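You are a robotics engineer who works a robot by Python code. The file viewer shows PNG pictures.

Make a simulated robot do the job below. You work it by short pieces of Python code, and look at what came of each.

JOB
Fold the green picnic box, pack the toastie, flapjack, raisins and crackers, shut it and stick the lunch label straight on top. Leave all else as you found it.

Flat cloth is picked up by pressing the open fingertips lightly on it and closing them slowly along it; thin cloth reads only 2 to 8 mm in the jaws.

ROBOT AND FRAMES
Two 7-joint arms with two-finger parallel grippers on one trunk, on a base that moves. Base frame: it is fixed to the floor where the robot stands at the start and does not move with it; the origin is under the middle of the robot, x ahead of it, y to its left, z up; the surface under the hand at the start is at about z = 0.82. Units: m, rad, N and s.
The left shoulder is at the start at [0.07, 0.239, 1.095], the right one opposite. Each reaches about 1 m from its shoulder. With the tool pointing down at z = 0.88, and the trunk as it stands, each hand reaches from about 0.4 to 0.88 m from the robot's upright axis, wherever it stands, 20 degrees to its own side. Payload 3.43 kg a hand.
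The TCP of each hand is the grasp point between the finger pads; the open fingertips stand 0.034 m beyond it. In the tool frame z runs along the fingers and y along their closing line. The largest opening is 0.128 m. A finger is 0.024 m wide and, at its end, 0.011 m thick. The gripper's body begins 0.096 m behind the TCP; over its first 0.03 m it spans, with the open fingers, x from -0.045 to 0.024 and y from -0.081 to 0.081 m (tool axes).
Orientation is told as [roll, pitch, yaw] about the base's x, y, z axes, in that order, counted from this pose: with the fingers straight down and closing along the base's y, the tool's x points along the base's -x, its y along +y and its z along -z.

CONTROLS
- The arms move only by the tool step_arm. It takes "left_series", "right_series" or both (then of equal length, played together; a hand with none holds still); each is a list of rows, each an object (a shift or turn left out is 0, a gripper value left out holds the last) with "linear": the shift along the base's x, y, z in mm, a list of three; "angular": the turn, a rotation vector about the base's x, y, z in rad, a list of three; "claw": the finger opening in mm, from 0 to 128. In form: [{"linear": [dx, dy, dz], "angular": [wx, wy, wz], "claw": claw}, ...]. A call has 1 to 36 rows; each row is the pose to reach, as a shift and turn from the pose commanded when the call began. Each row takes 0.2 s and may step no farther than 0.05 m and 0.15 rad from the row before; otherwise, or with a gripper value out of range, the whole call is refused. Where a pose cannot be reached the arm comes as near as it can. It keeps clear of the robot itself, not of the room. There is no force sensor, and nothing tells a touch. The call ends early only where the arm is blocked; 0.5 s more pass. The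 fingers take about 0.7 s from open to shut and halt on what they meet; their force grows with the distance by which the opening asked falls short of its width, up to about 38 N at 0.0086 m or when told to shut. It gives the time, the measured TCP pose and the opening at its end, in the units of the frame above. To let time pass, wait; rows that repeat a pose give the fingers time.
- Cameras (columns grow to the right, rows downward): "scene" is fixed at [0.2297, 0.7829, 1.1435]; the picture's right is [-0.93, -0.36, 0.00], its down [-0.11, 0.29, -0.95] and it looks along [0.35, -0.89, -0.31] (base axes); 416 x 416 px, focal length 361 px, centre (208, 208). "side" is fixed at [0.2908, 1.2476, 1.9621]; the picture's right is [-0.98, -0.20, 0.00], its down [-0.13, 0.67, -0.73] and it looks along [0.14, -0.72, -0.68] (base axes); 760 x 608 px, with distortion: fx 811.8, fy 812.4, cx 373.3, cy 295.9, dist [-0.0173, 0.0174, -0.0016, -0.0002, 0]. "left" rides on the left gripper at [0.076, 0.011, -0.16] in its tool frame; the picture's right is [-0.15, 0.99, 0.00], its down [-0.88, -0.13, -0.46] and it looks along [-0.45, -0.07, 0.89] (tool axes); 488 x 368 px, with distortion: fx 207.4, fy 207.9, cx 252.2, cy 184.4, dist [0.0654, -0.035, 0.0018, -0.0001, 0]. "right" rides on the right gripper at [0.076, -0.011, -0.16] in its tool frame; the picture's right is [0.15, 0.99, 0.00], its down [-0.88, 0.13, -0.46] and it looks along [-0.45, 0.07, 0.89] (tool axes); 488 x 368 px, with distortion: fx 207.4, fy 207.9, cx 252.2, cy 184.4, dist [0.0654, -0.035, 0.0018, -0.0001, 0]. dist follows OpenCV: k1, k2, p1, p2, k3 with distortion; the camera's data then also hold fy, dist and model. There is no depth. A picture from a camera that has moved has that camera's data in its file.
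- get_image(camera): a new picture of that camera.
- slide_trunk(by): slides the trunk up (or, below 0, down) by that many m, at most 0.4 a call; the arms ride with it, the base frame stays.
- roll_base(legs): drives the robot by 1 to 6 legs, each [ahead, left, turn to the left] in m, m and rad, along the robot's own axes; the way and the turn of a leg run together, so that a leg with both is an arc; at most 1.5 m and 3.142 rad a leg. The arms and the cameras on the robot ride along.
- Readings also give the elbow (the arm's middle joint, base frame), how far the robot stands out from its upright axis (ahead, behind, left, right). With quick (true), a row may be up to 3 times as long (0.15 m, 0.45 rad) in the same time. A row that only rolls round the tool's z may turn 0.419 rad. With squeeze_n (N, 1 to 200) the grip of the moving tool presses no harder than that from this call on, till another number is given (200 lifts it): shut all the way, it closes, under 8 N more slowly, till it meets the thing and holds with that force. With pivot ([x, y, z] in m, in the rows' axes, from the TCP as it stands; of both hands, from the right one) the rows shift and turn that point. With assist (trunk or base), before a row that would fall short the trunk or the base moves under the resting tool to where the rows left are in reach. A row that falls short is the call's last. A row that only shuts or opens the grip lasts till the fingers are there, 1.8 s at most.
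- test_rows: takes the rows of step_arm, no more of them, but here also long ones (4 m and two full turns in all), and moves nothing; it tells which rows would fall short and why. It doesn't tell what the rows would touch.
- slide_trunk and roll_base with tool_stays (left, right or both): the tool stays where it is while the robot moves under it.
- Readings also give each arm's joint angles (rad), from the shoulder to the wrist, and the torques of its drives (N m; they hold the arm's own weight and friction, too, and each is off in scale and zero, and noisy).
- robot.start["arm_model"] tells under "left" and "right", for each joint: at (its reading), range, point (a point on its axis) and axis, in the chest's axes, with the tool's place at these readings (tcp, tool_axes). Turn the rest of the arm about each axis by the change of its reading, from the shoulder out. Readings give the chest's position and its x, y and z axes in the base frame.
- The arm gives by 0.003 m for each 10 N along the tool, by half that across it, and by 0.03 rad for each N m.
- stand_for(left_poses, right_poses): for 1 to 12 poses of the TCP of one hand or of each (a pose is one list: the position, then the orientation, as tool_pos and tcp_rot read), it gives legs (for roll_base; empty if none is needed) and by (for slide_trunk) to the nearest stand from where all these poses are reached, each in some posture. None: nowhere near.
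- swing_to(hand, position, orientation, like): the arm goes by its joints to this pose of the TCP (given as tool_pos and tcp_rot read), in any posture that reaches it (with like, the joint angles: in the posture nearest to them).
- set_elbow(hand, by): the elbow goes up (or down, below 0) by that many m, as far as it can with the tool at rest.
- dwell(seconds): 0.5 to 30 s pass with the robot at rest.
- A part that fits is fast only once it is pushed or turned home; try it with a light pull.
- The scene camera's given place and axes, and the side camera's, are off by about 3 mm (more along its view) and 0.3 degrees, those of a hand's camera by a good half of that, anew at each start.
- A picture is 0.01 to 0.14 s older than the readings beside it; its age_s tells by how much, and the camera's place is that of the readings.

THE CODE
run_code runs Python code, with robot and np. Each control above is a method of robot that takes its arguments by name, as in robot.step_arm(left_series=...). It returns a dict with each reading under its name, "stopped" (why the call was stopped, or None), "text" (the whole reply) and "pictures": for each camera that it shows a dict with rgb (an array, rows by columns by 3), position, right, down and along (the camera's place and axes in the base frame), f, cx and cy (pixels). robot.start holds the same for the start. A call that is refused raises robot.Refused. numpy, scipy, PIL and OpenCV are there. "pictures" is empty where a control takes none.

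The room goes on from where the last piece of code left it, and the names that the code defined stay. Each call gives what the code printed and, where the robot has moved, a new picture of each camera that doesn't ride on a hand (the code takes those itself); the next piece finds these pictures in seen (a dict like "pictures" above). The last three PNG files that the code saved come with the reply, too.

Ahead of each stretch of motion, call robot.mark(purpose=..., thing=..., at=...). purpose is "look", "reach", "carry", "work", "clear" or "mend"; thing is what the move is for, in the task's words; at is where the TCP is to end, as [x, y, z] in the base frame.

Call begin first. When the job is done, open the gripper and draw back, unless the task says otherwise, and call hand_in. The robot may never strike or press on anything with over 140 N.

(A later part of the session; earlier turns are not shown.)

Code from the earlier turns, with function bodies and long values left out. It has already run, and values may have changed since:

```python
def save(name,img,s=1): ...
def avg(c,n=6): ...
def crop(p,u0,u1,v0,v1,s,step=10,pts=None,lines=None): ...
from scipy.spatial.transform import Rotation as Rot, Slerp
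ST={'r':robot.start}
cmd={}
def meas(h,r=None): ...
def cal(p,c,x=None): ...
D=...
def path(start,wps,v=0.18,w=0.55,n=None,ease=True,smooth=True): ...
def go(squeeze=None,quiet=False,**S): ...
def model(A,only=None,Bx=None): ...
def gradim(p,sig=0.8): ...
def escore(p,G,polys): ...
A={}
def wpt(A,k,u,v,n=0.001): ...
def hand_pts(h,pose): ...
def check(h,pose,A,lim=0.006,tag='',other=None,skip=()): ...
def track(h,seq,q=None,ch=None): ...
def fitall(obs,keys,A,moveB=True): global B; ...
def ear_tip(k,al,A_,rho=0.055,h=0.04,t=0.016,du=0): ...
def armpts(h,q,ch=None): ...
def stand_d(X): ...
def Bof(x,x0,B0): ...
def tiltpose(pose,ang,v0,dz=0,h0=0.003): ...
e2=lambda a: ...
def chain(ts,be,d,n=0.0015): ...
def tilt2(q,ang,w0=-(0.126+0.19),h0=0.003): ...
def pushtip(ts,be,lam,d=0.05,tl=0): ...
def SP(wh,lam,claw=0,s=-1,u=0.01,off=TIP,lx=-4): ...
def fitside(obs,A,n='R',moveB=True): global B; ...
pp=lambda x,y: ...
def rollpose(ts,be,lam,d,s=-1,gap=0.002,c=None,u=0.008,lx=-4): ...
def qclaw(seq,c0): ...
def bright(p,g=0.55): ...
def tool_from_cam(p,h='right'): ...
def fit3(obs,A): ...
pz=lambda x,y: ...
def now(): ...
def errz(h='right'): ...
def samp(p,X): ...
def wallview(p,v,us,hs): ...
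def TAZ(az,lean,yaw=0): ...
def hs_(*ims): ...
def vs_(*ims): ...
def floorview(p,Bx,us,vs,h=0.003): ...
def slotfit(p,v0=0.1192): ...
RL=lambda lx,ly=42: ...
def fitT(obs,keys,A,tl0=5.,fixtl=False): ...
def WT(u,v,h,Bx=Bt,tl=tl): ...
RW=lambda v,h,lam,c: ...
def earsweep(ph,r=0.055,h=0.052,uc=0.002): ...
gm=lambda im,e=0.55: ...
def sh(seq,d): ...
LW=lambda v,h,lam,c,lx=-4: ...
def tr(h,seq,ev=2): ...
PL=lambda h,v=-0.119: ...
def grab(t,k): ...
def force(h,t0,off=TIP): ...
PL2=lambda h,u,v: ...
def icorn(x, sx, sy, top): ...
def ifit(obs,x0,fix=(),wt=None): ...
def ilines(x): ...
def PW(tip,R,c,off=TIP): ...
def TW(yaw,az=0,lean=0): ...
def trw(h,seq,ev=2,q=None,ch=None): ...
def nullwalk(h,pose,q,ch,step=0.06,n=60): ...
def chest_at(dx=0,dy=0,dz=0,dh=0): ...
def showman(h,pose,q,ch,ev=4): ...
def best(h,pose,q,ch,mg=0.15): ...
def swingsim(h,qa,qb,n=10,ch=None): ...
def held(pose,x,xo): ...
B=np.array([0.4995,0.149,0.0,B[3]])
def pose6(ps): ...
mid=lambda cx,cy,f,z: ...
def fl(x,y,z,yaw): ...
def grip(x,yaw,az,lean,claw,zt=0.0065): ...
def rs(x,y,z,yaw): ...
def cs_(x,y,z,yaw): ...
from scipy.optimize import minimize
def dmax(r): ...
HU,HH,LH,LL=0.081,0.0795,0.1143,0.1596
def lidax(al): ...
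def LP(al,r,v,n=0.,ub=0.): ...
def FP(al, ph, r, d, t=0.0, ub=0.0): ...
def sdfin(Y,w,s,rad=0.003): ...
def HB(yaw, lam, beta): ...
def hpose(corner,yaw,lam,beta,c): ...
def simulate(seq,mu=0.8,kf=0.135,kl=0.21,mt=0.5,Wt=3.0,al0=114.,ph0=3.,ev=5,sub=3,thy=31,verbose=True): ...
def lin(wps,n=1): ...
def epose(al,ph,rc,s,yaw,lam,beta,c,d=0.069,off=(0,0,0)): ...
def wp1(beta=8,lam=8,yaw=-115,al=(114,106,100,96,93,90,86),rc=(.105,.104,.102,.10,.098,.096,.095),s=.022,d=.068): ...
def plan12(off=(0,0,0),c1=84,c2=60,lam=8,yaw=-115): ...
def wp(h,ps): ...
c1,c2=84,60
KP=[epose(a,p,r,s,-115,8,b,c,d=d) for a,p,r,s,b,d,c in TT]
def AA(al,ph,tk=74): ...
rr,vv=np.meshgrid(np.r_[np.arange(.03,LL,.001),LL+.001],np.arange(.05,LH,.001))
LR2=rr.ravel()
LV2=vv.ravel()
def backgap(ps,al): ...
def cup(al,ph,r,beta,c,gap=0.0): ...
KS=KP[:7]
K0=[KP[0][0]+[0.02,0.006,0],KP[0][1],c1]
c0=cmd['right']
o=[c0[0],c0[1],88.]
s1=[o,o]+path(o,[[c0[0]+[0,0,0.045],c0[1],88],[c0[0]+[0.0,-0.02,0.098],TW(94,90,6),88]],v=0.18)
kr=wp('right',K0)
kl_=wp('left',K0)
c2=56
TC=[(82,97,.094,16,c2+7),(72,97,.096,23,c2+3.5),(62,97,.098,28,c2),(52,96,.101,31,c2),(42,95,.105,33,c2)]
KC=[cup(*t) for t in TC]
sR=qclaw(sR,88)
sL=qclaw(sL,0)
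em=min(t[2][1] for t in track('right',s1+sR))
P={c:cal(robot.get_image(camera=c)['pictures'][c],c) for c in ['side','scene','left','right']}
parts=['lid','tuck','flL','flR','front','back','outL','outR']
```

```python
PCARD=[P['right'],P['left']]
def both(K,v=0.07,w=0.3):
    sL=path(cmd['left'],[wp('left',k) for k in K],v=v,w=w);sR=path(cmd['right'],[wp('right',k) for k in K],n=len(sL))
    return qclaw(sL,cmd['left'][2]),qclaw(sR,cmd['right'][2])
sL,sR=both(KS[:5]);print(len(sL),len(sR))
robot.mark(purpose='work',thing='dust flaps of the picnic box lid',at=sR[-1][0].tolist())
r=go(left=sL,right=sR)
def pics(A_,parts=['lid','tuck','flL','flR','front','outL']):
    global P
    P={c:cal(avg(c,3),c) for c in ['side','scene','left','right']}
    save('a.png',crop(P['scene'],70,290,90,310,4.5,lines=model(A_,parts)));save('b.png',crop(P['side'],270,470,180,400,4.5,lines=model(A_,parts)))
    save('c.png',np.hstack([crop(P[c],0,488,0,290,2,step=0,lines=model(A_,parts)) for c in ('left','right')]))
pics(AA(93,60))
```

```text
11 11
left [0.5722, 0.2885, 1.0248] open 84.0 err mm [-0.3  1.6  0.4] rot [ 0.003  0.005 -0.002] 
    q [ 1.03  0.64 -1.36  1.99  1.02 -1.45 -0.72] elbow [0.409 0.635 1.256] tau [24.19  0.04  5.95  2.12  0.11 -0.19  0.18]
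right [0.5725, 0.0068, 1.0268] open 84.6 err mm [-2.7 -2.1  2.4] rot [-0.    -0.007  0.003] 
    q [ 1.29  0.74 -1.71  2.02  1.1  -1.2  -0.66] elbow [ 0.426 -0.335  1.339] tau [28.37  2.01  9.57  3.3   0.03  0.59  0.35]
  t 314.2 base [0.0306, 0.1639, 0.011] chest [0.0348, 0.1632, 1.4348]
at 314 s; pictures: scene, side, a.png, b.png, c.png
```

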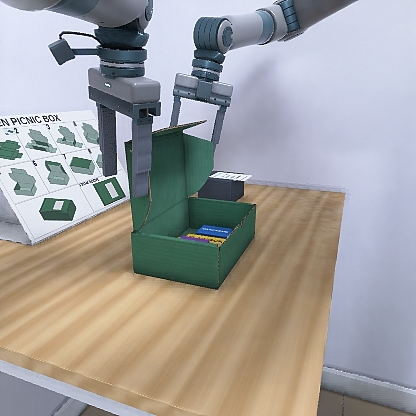

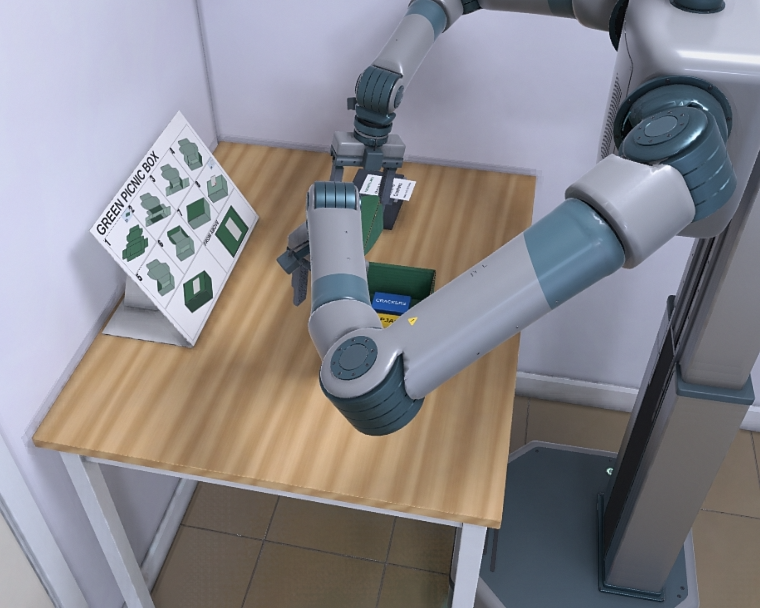

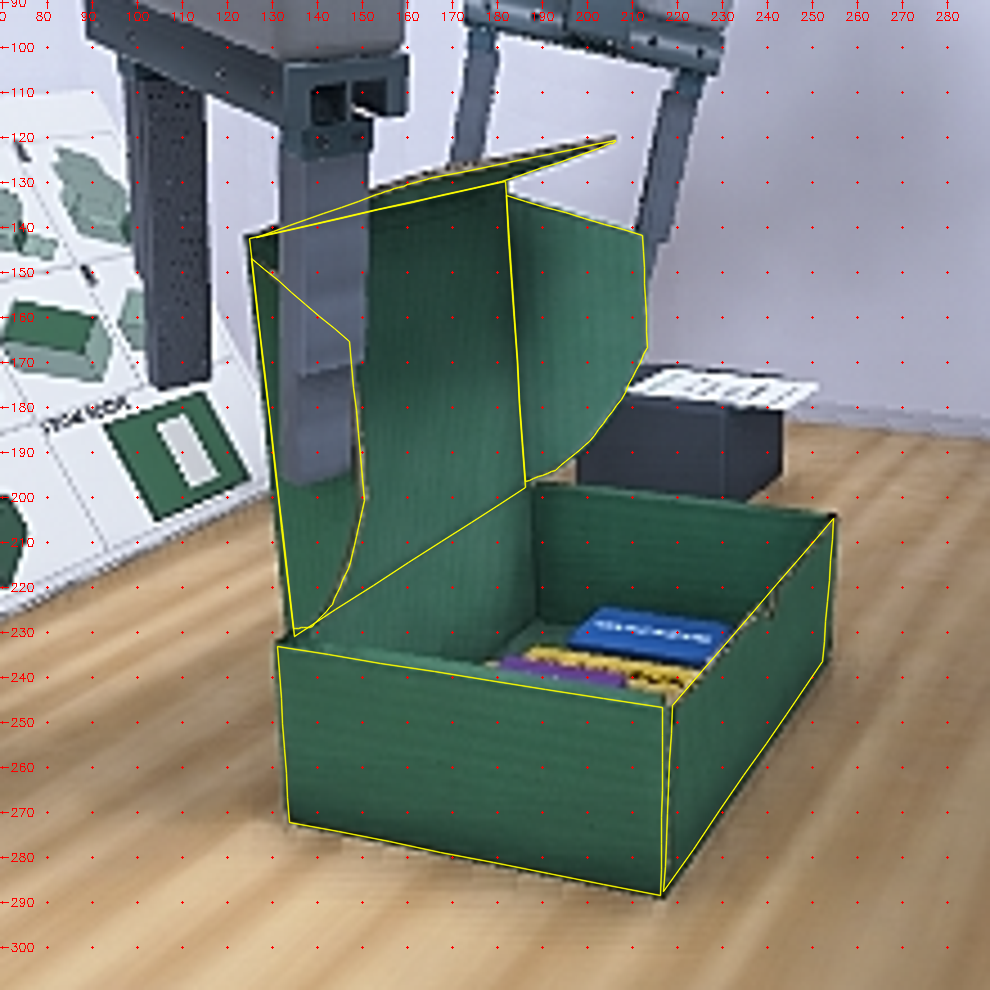

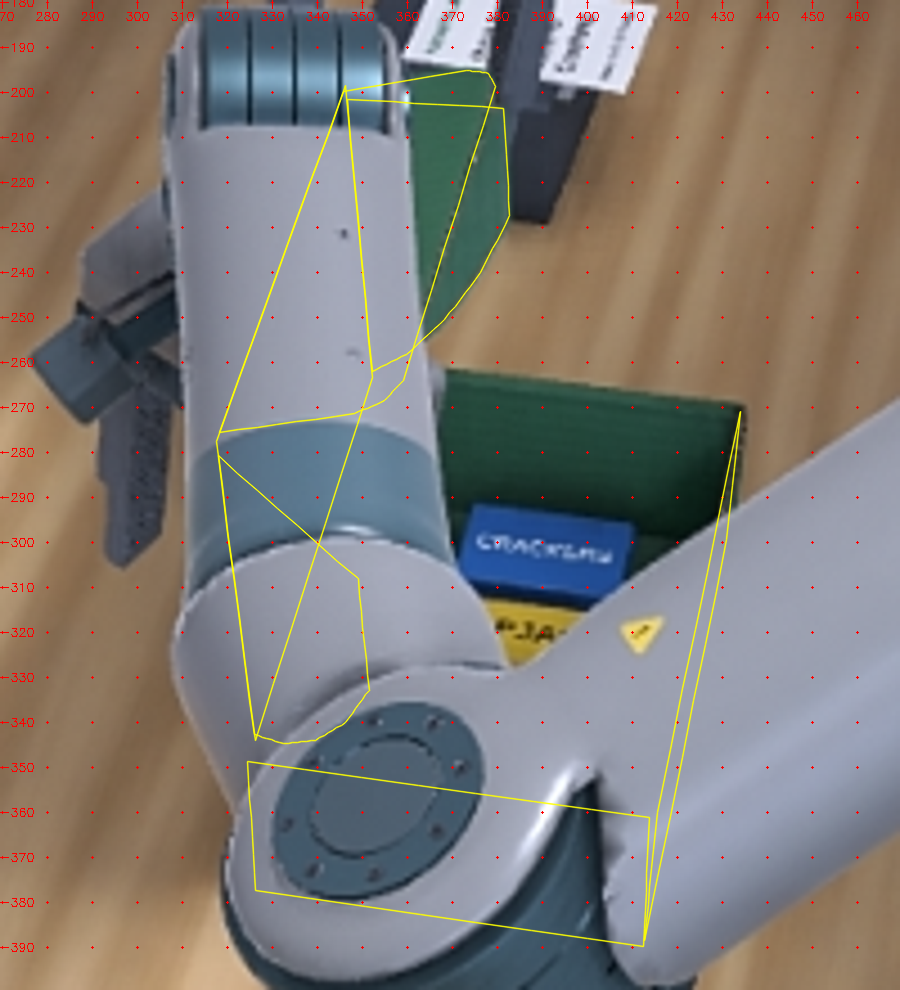

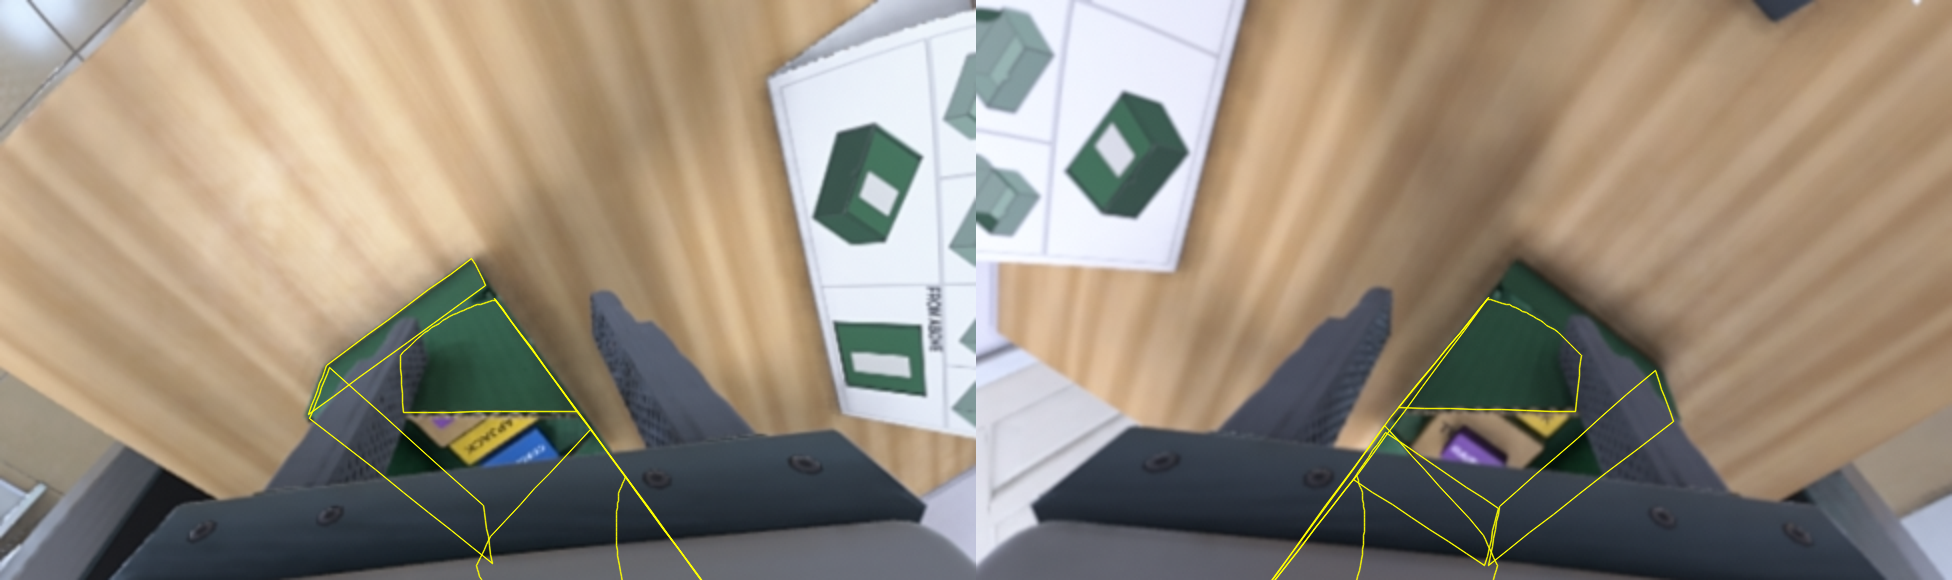

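```python
PCARD+=[P['left']]
def inw(K,d=0.002): return [[k[0]+[0,-d,0],k[1],k[2]] for k in K]
sL,sR=both(inw(KS[5:]+KC[:2]));print([round(s[2]) for s in sL],[round(s[2]) for s in sR])
robot.mark(purpose='work',thing='lid and dust flaps of the picnic box',at=sR[-1][0].tolist())
r=go(left=sL,right=sR)
pics(AA(72,97))
```

```text
[84, 84, 80, 67, 62, 62, 62] [84, 84, 76, 63, 63, 63, 63]
left [0.5234, 0.2589, 1.024] open 60.4 err mm [2.9 4.8 8.3] rot [ 0.032  0.004 -0.017] 
    q [ 0.95  0.61 -1.46  2.24  0.62 -1.55 -0.5 ] elbow [0.4   0.621 1.223] tau [  6.63 -11.34  -1.5    4.51   3.1    2.31   0.55]
right [0.5254, 0.0353, 1.0241] open 62.3 err mm [ 2.8 -5.5  8.4] rot [-0.025  0.003  0.017] 
    q [ 1.19  0.7  -1.76  2.27  0.66 -1.35 -0.36] elbow [ 0.422 -0.326  1.302] tau [10.53 -5.27  3.8   6.81  1.52  3.46  0.79]
  t 316.2 base [0.0308, 0.1639, 0.011] chest [0.0324, 0.1638, 1.4352]
at 316 s; pictures: scene, side, a.png, b.png, c.png
```

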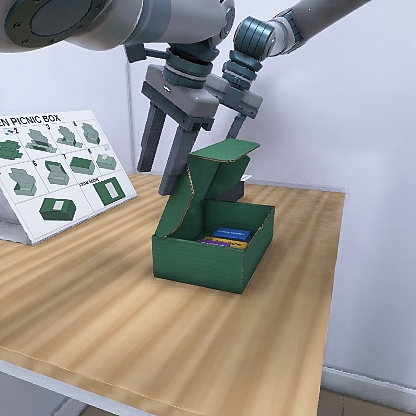

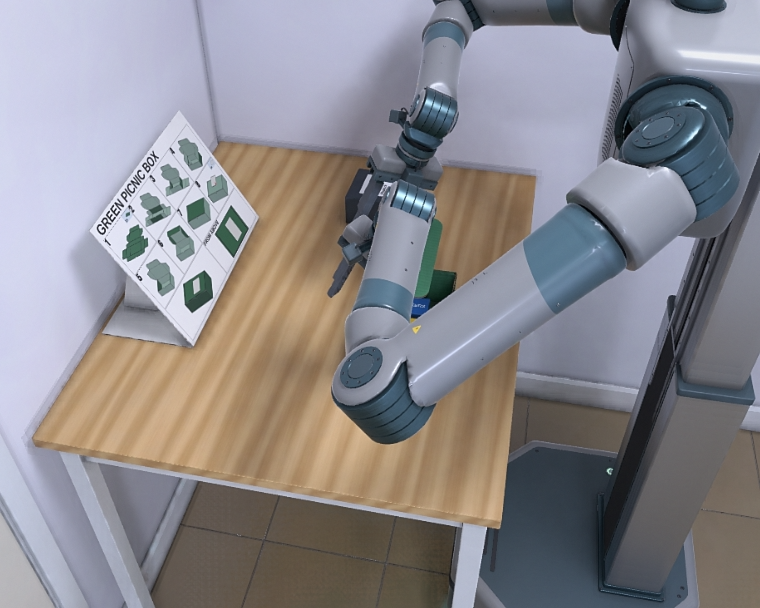

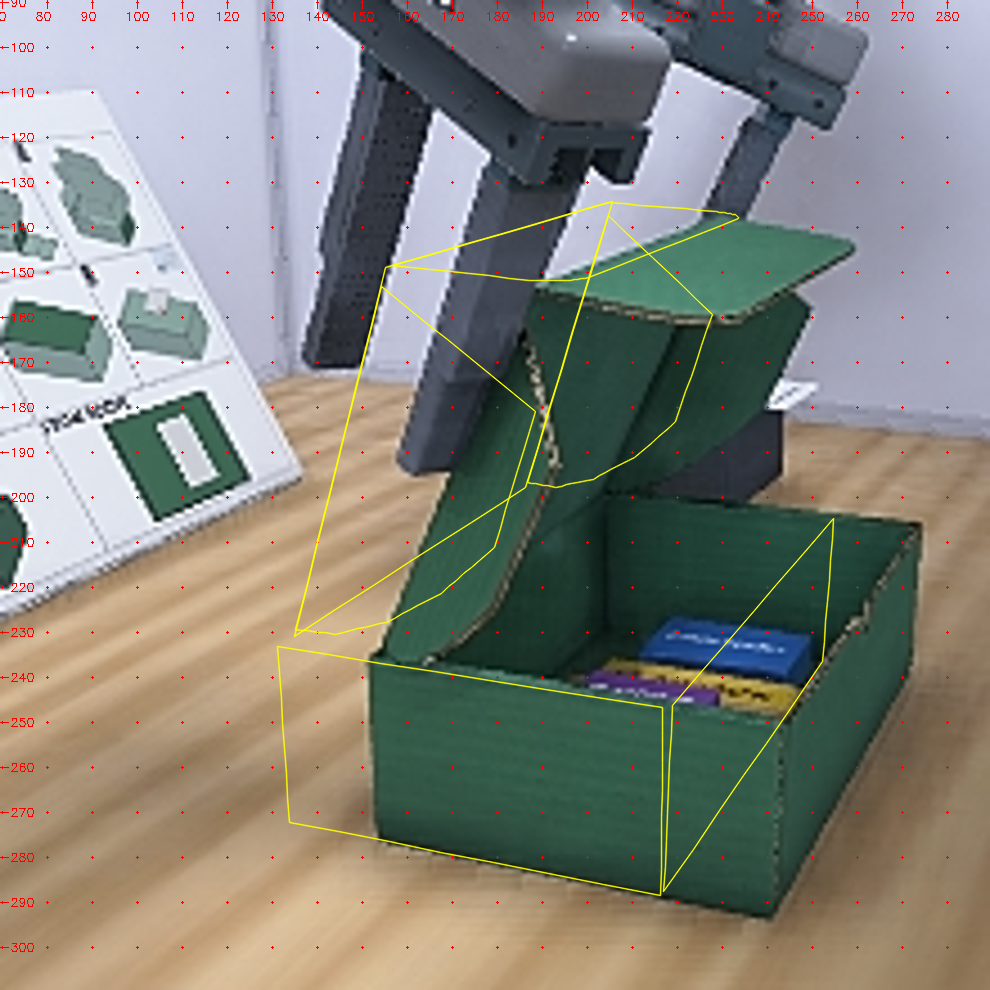

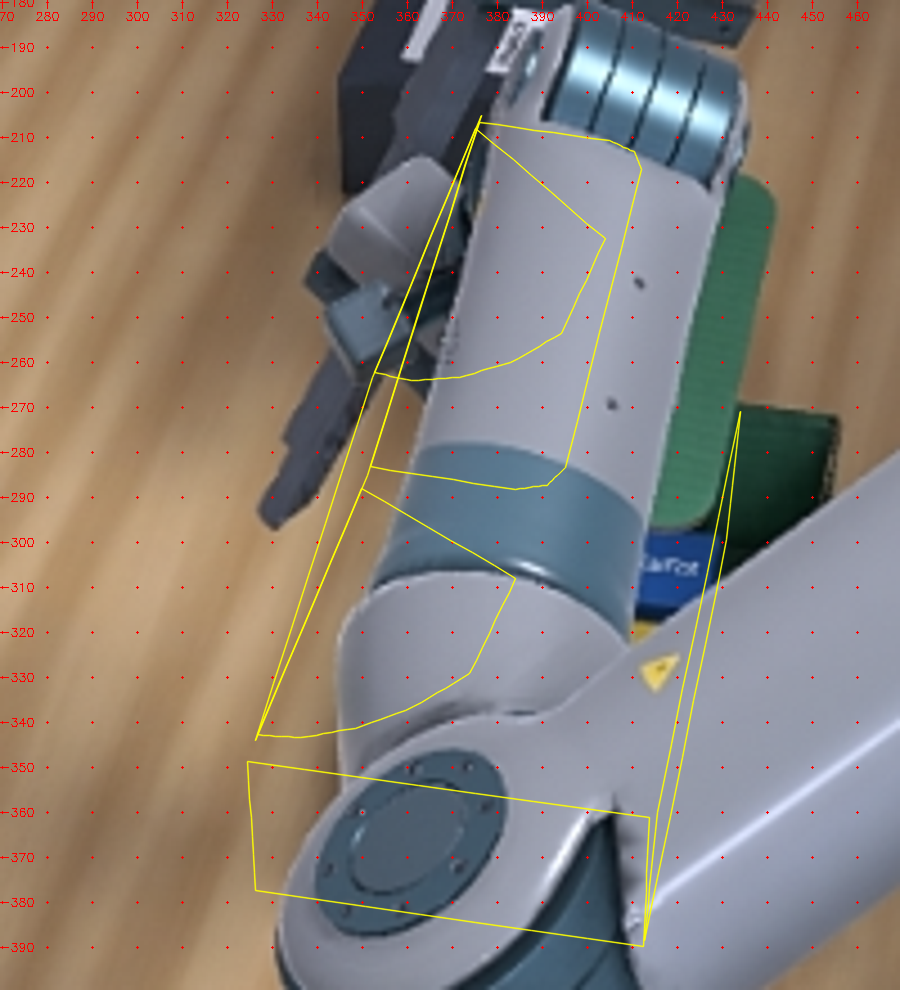

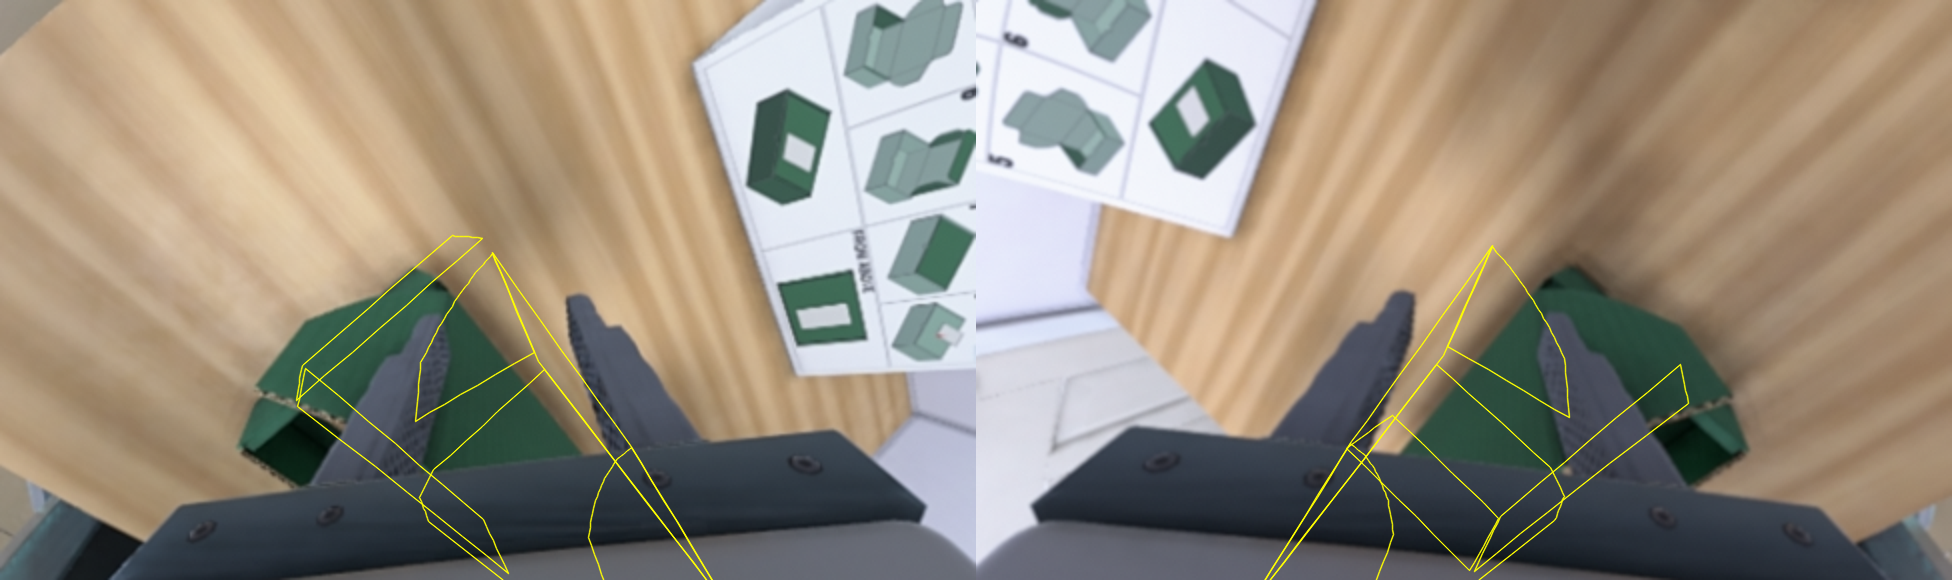

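```python
print('L',force('left',np.array([22.,0,5.5,3.5,0.1,-0.1,0.15])).round(1),'R',force('right',np.array([26.,2,9.5,4.5,0,0.6,0.3])).round(1))
save('a.png',crop({'rgb':gm(P['scene']['rgb'],0.7)},140,290,130,300,6))
save('b.png',np.hstack([crop({'rgb':gm(P['left']['rgb'],0.6)},110,310,110,260,4.5),crop({'rgb':gm(P['right']['rgb'],0.6)},200,400,110,260,4.5)]))
```

```text
L [ -4.6 -16.4 -24. ] R [ -1.7  14.6 -25.7]
at 316 s; pictures: a.png, b.png
```

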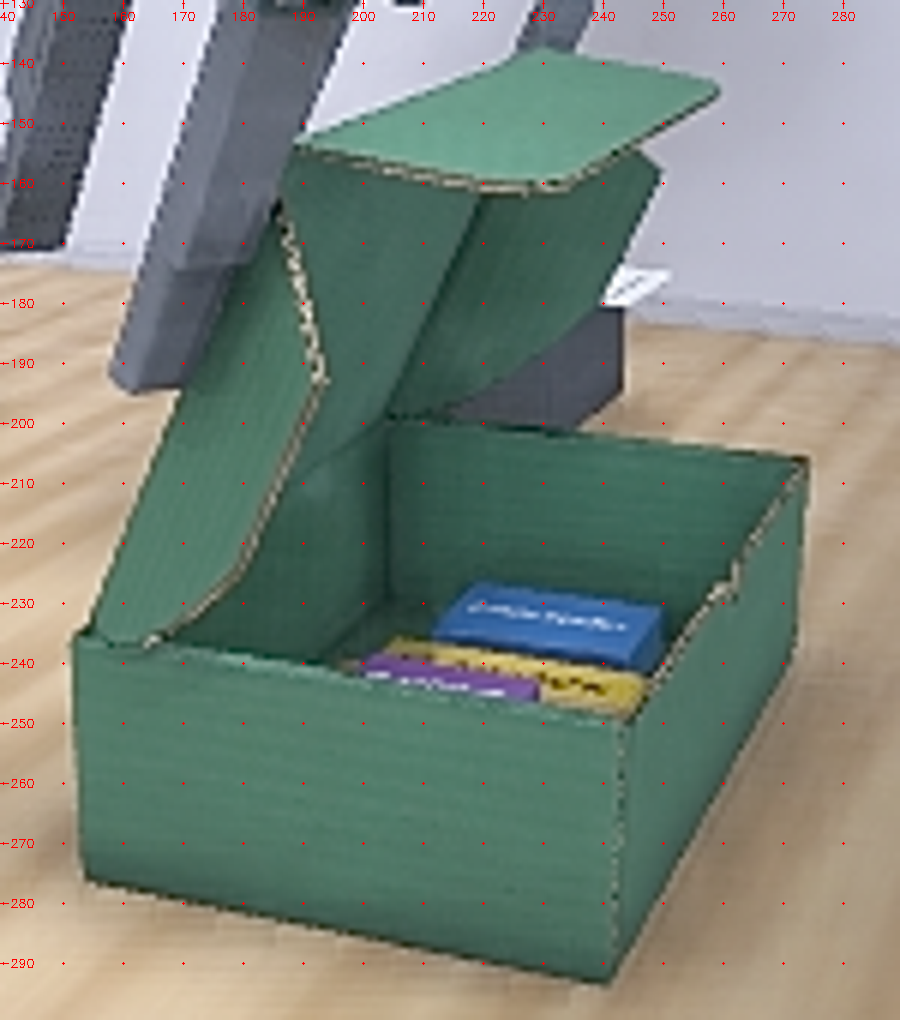

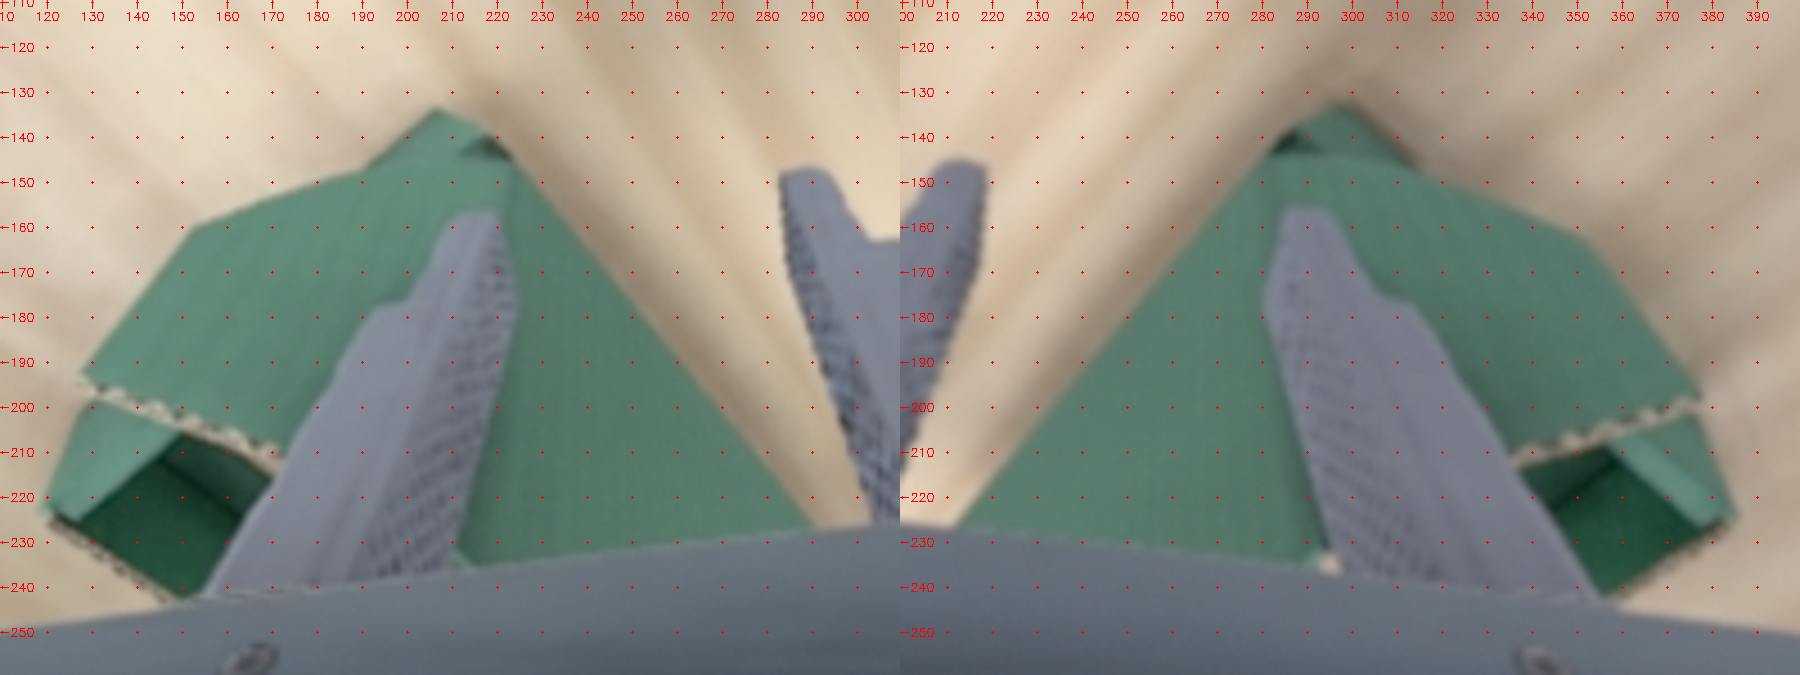

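```python
B_old=B.copy();A_old=dict(A)
def fitE(P,A,keys,parts,cs=None,dB=True,it=2,st=None,sig=(1.6,0.8)):
    global B
    for sg in sig:
        Gs={c:[g.astype(np.float32) for g in gradim(P[c],sg)] for c in (cs or P)}
        def f(x):
            Bx=np.r_[x[0]/1000,x[1]/1000,x[2]/100,B[3]] if dB else B
            M=model({**A,**dict(zip(keys,x[3:]))},parts,Bx);return -sum(escore(P[c],Gs[c],M) for c in Gs)
        x=np.r_[B[0]*1000,B[1]*1000,B[2]*100,[A[k] for k in keys]]
        x=minimize(f,x,method='Nelder-Mead',options=dict(initial_simplex=x+np.r_[np.zeros((1,len(x))),np.eye(len(x))*1.5*sg],xatol=.1,fatol=.02,maxfev=350)).x
        A.update({k:round(float(v),1) for k,v in zip(keys,x[3:])})
        if dB: B=np.r_[x[0]/1000,x[1]/1000,x[2]/100,B[3]]
    print(B.round(4).tolist(),{k:A[k] for k in keys},'alpha %.1f'%(180-A['back']-A['lid']))
A.update(lid=28,flL=45,flR=45)
ps,pl,pr=P['scene'],P['left'],P['right']
fitall([(ps,(153.5,276),'outL',(D['a'],D['b'],0)),(ps,(241,293.5),'outL',(-D['a'],D['b'],0)),(ps,(273.5,206),'outR',(-D['a'],-D['r1'],0)),(ps,(188,153.5),'lid',(D['lid'],D['lh'])),(ps,(230,137.5),'lid',(D['lid'],-D['lh'])),
  (ps,(193,193),'flL',(.288,D['lt'])),(ps,(249.5,158.5),'flR',(.288,-D['lt'])),(pl,(128,193),'flL',(.288,D['lt'])),(pl,(152.5,160.5),'flL',(.23,D['lt'])),(pr,(377.5,198),'flR',(.288,-D['lt'])),(pr,(352,162.5),'flR',(.23,-D['lt'])),(pl,(206.5,134),'outL',(D['a'],D['b'],0)),(pr,(298,132.5),'outR',(D['a'],-D['b'],0))],['lid','flL','flR'],A)
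for h in ('left','right'):
    m=[*meas(h),ST['r'][h+'_opening']*1000];check(h,m,A,0.008,h)
    s=1 if h=='left' else -1
    for nm,X in (('lid corner',wpt(A,'lid',D['lid'],s*D['lh'])),('flap top',wpt(A,'lid',.312,s*D['lh'])),('mid',wpt(A,'lid',.26,s*D['lh'])),('tuck mid',wpt(A,'tuck',.34,s*D['tw']))): print('  ',nm,((X-m[0])@m[1]*1000).round(1))
parts=['lid','tuck','flL','flR','front','outL']
save('a.png',crop(P['scene'],140,290,130,300,6,lines=model(A,parts)))
```

```text
[0.4547, 0.1465, 0.0078, 0.8225] {'lid': 23.0, 'flL': 43.8, 'flR': 48.6} [ 0.5  0.3 -0.6  0.1 -0.3 -0.1 -1.2  0.7  0.2  0.2 -0.1 -0.5  0.9 -0.6 -0.7  0.  -0.2  0.2  0.1 -0.7  0.4  0.8 -0.3 -0.6 -0.  -2. ]
left tip-/lid -0.5; fing-/lid 2.7; tip-/flL -0.4; fing-/flL -0.3
   lid corner [-19.5 -34.2 -40. ]
   flap top [-18.7 -34.5 -32.7]
   mid [-13.  -36.6  18.9]
   tuck mid [-33.2 -49.7 -44.8]
right tip+/lid -0.7; fing+/lid 2.7; tip+/flR -1.1; fing+/flR -0.4
   lid corner [-19.8  34.3 -40. ]
   flap top [-19.   34.7 -32.7]
   mid [-12.9  37.   18.9]
   tuck mid [-33.6  49.8 -44.8]
at 316 s; pictures: a.png
```

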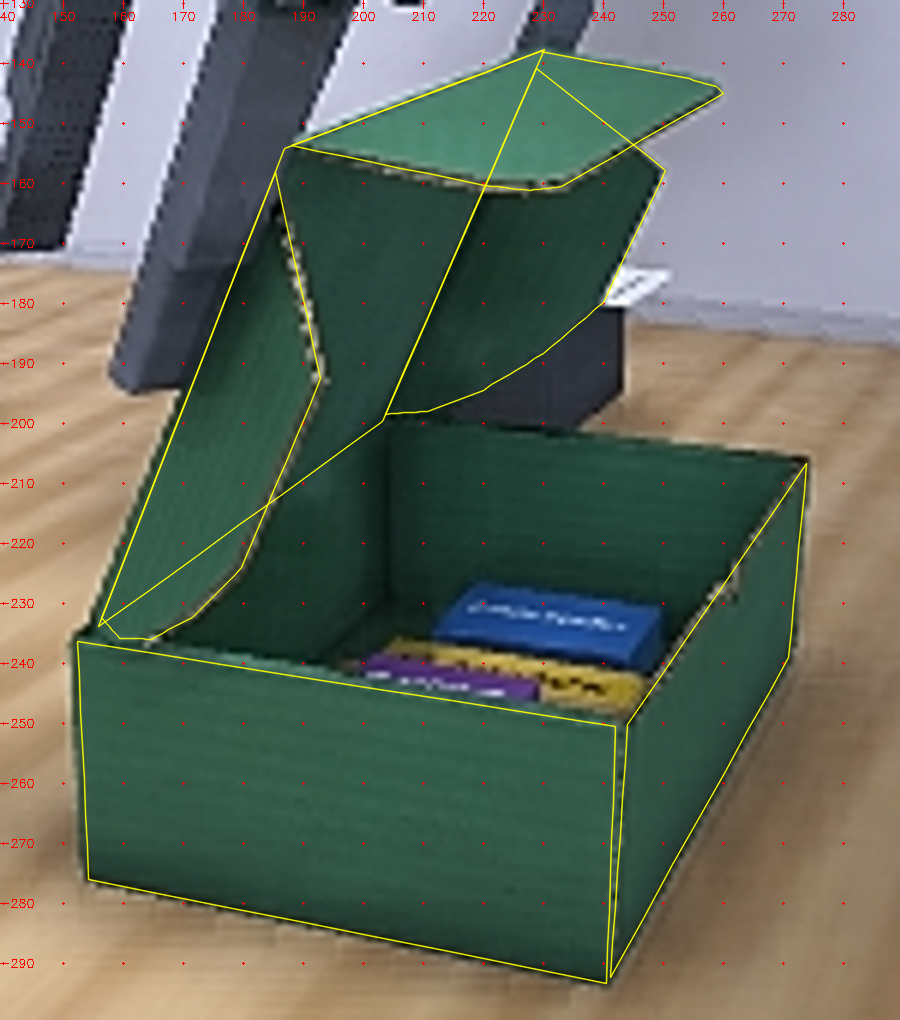

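```python
Kr=epose(103,30,.106,.024,-115,8,8,c1,d=.068,off=(0.012,0.008,0))
S={}
for h,s in (('left',1),('right',-1)):
    c0=cmd[h];k=wp(h,Kr)
    S[h]=[[c0[0]+[0.004,s*0.014,0.006],c0[1],c0[2]],[c0[0]+[0.016,s*0.04,0.006],Slerp([0,1],Rot.from_matrix([c0[1],k[1]]))(0.5).as_matrix(),74],k]
    print(c0[0],k[0])
sL=path(cmd['left'],S['left'],v=0.07,w=0.3);sR=path(cmd['right'],S['right'],n=len(sL))
sL=qclaw(sL,cmd['left'][2]);sR=qclaw(sR,cmd['right'][2])
robot.mark(purpose='mend',thing='dust flaps of the picnic box lid',at=sR[-1][0].tolist())
r=go(left=sL,right=sR)
A.update(lid=-12,flL=38,flR=38);pics(A)
```

```text
[0.52  0.254 1.016] [0.582 0.322 1.028]
[0.523 0.041 1.016] [ 0.585 -0.027  1.028]
left [0.5809, 0.3228, 1.0288] open 82.8 err mm [-0.9  1.2  0.9] rot [ 0.004  0.    -0.002] 
    q [ 1.05  0.71 -1.36  1.98  1.07 -1.42 -0.79] elbow [0.399 0.66  1.27 ] tau [24.51  3.55  7.68  1.68 -0.4  -0.55 -0.12]
right [0.5831, -0.0272, 1.0299] open 83.0 err mm [-1.4 -0.6  2. ] rot [-0.001 -0.004  0.005] 
    q [ 1.32  0.8  -1.73  1.99  1.17 -1.16 -0.75] elbow [ 0.413 -0.358  1.352] tau [29.56  4.8  10.58  0.71 -0.2   0.26  0.25]
  t 318.8 base [0.0306, 0.1639, 0.011] chest [0.0332, 0.1634, 1.4348]
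at 319 s; pictures: scene, side, a.png, b.png, c.png
```

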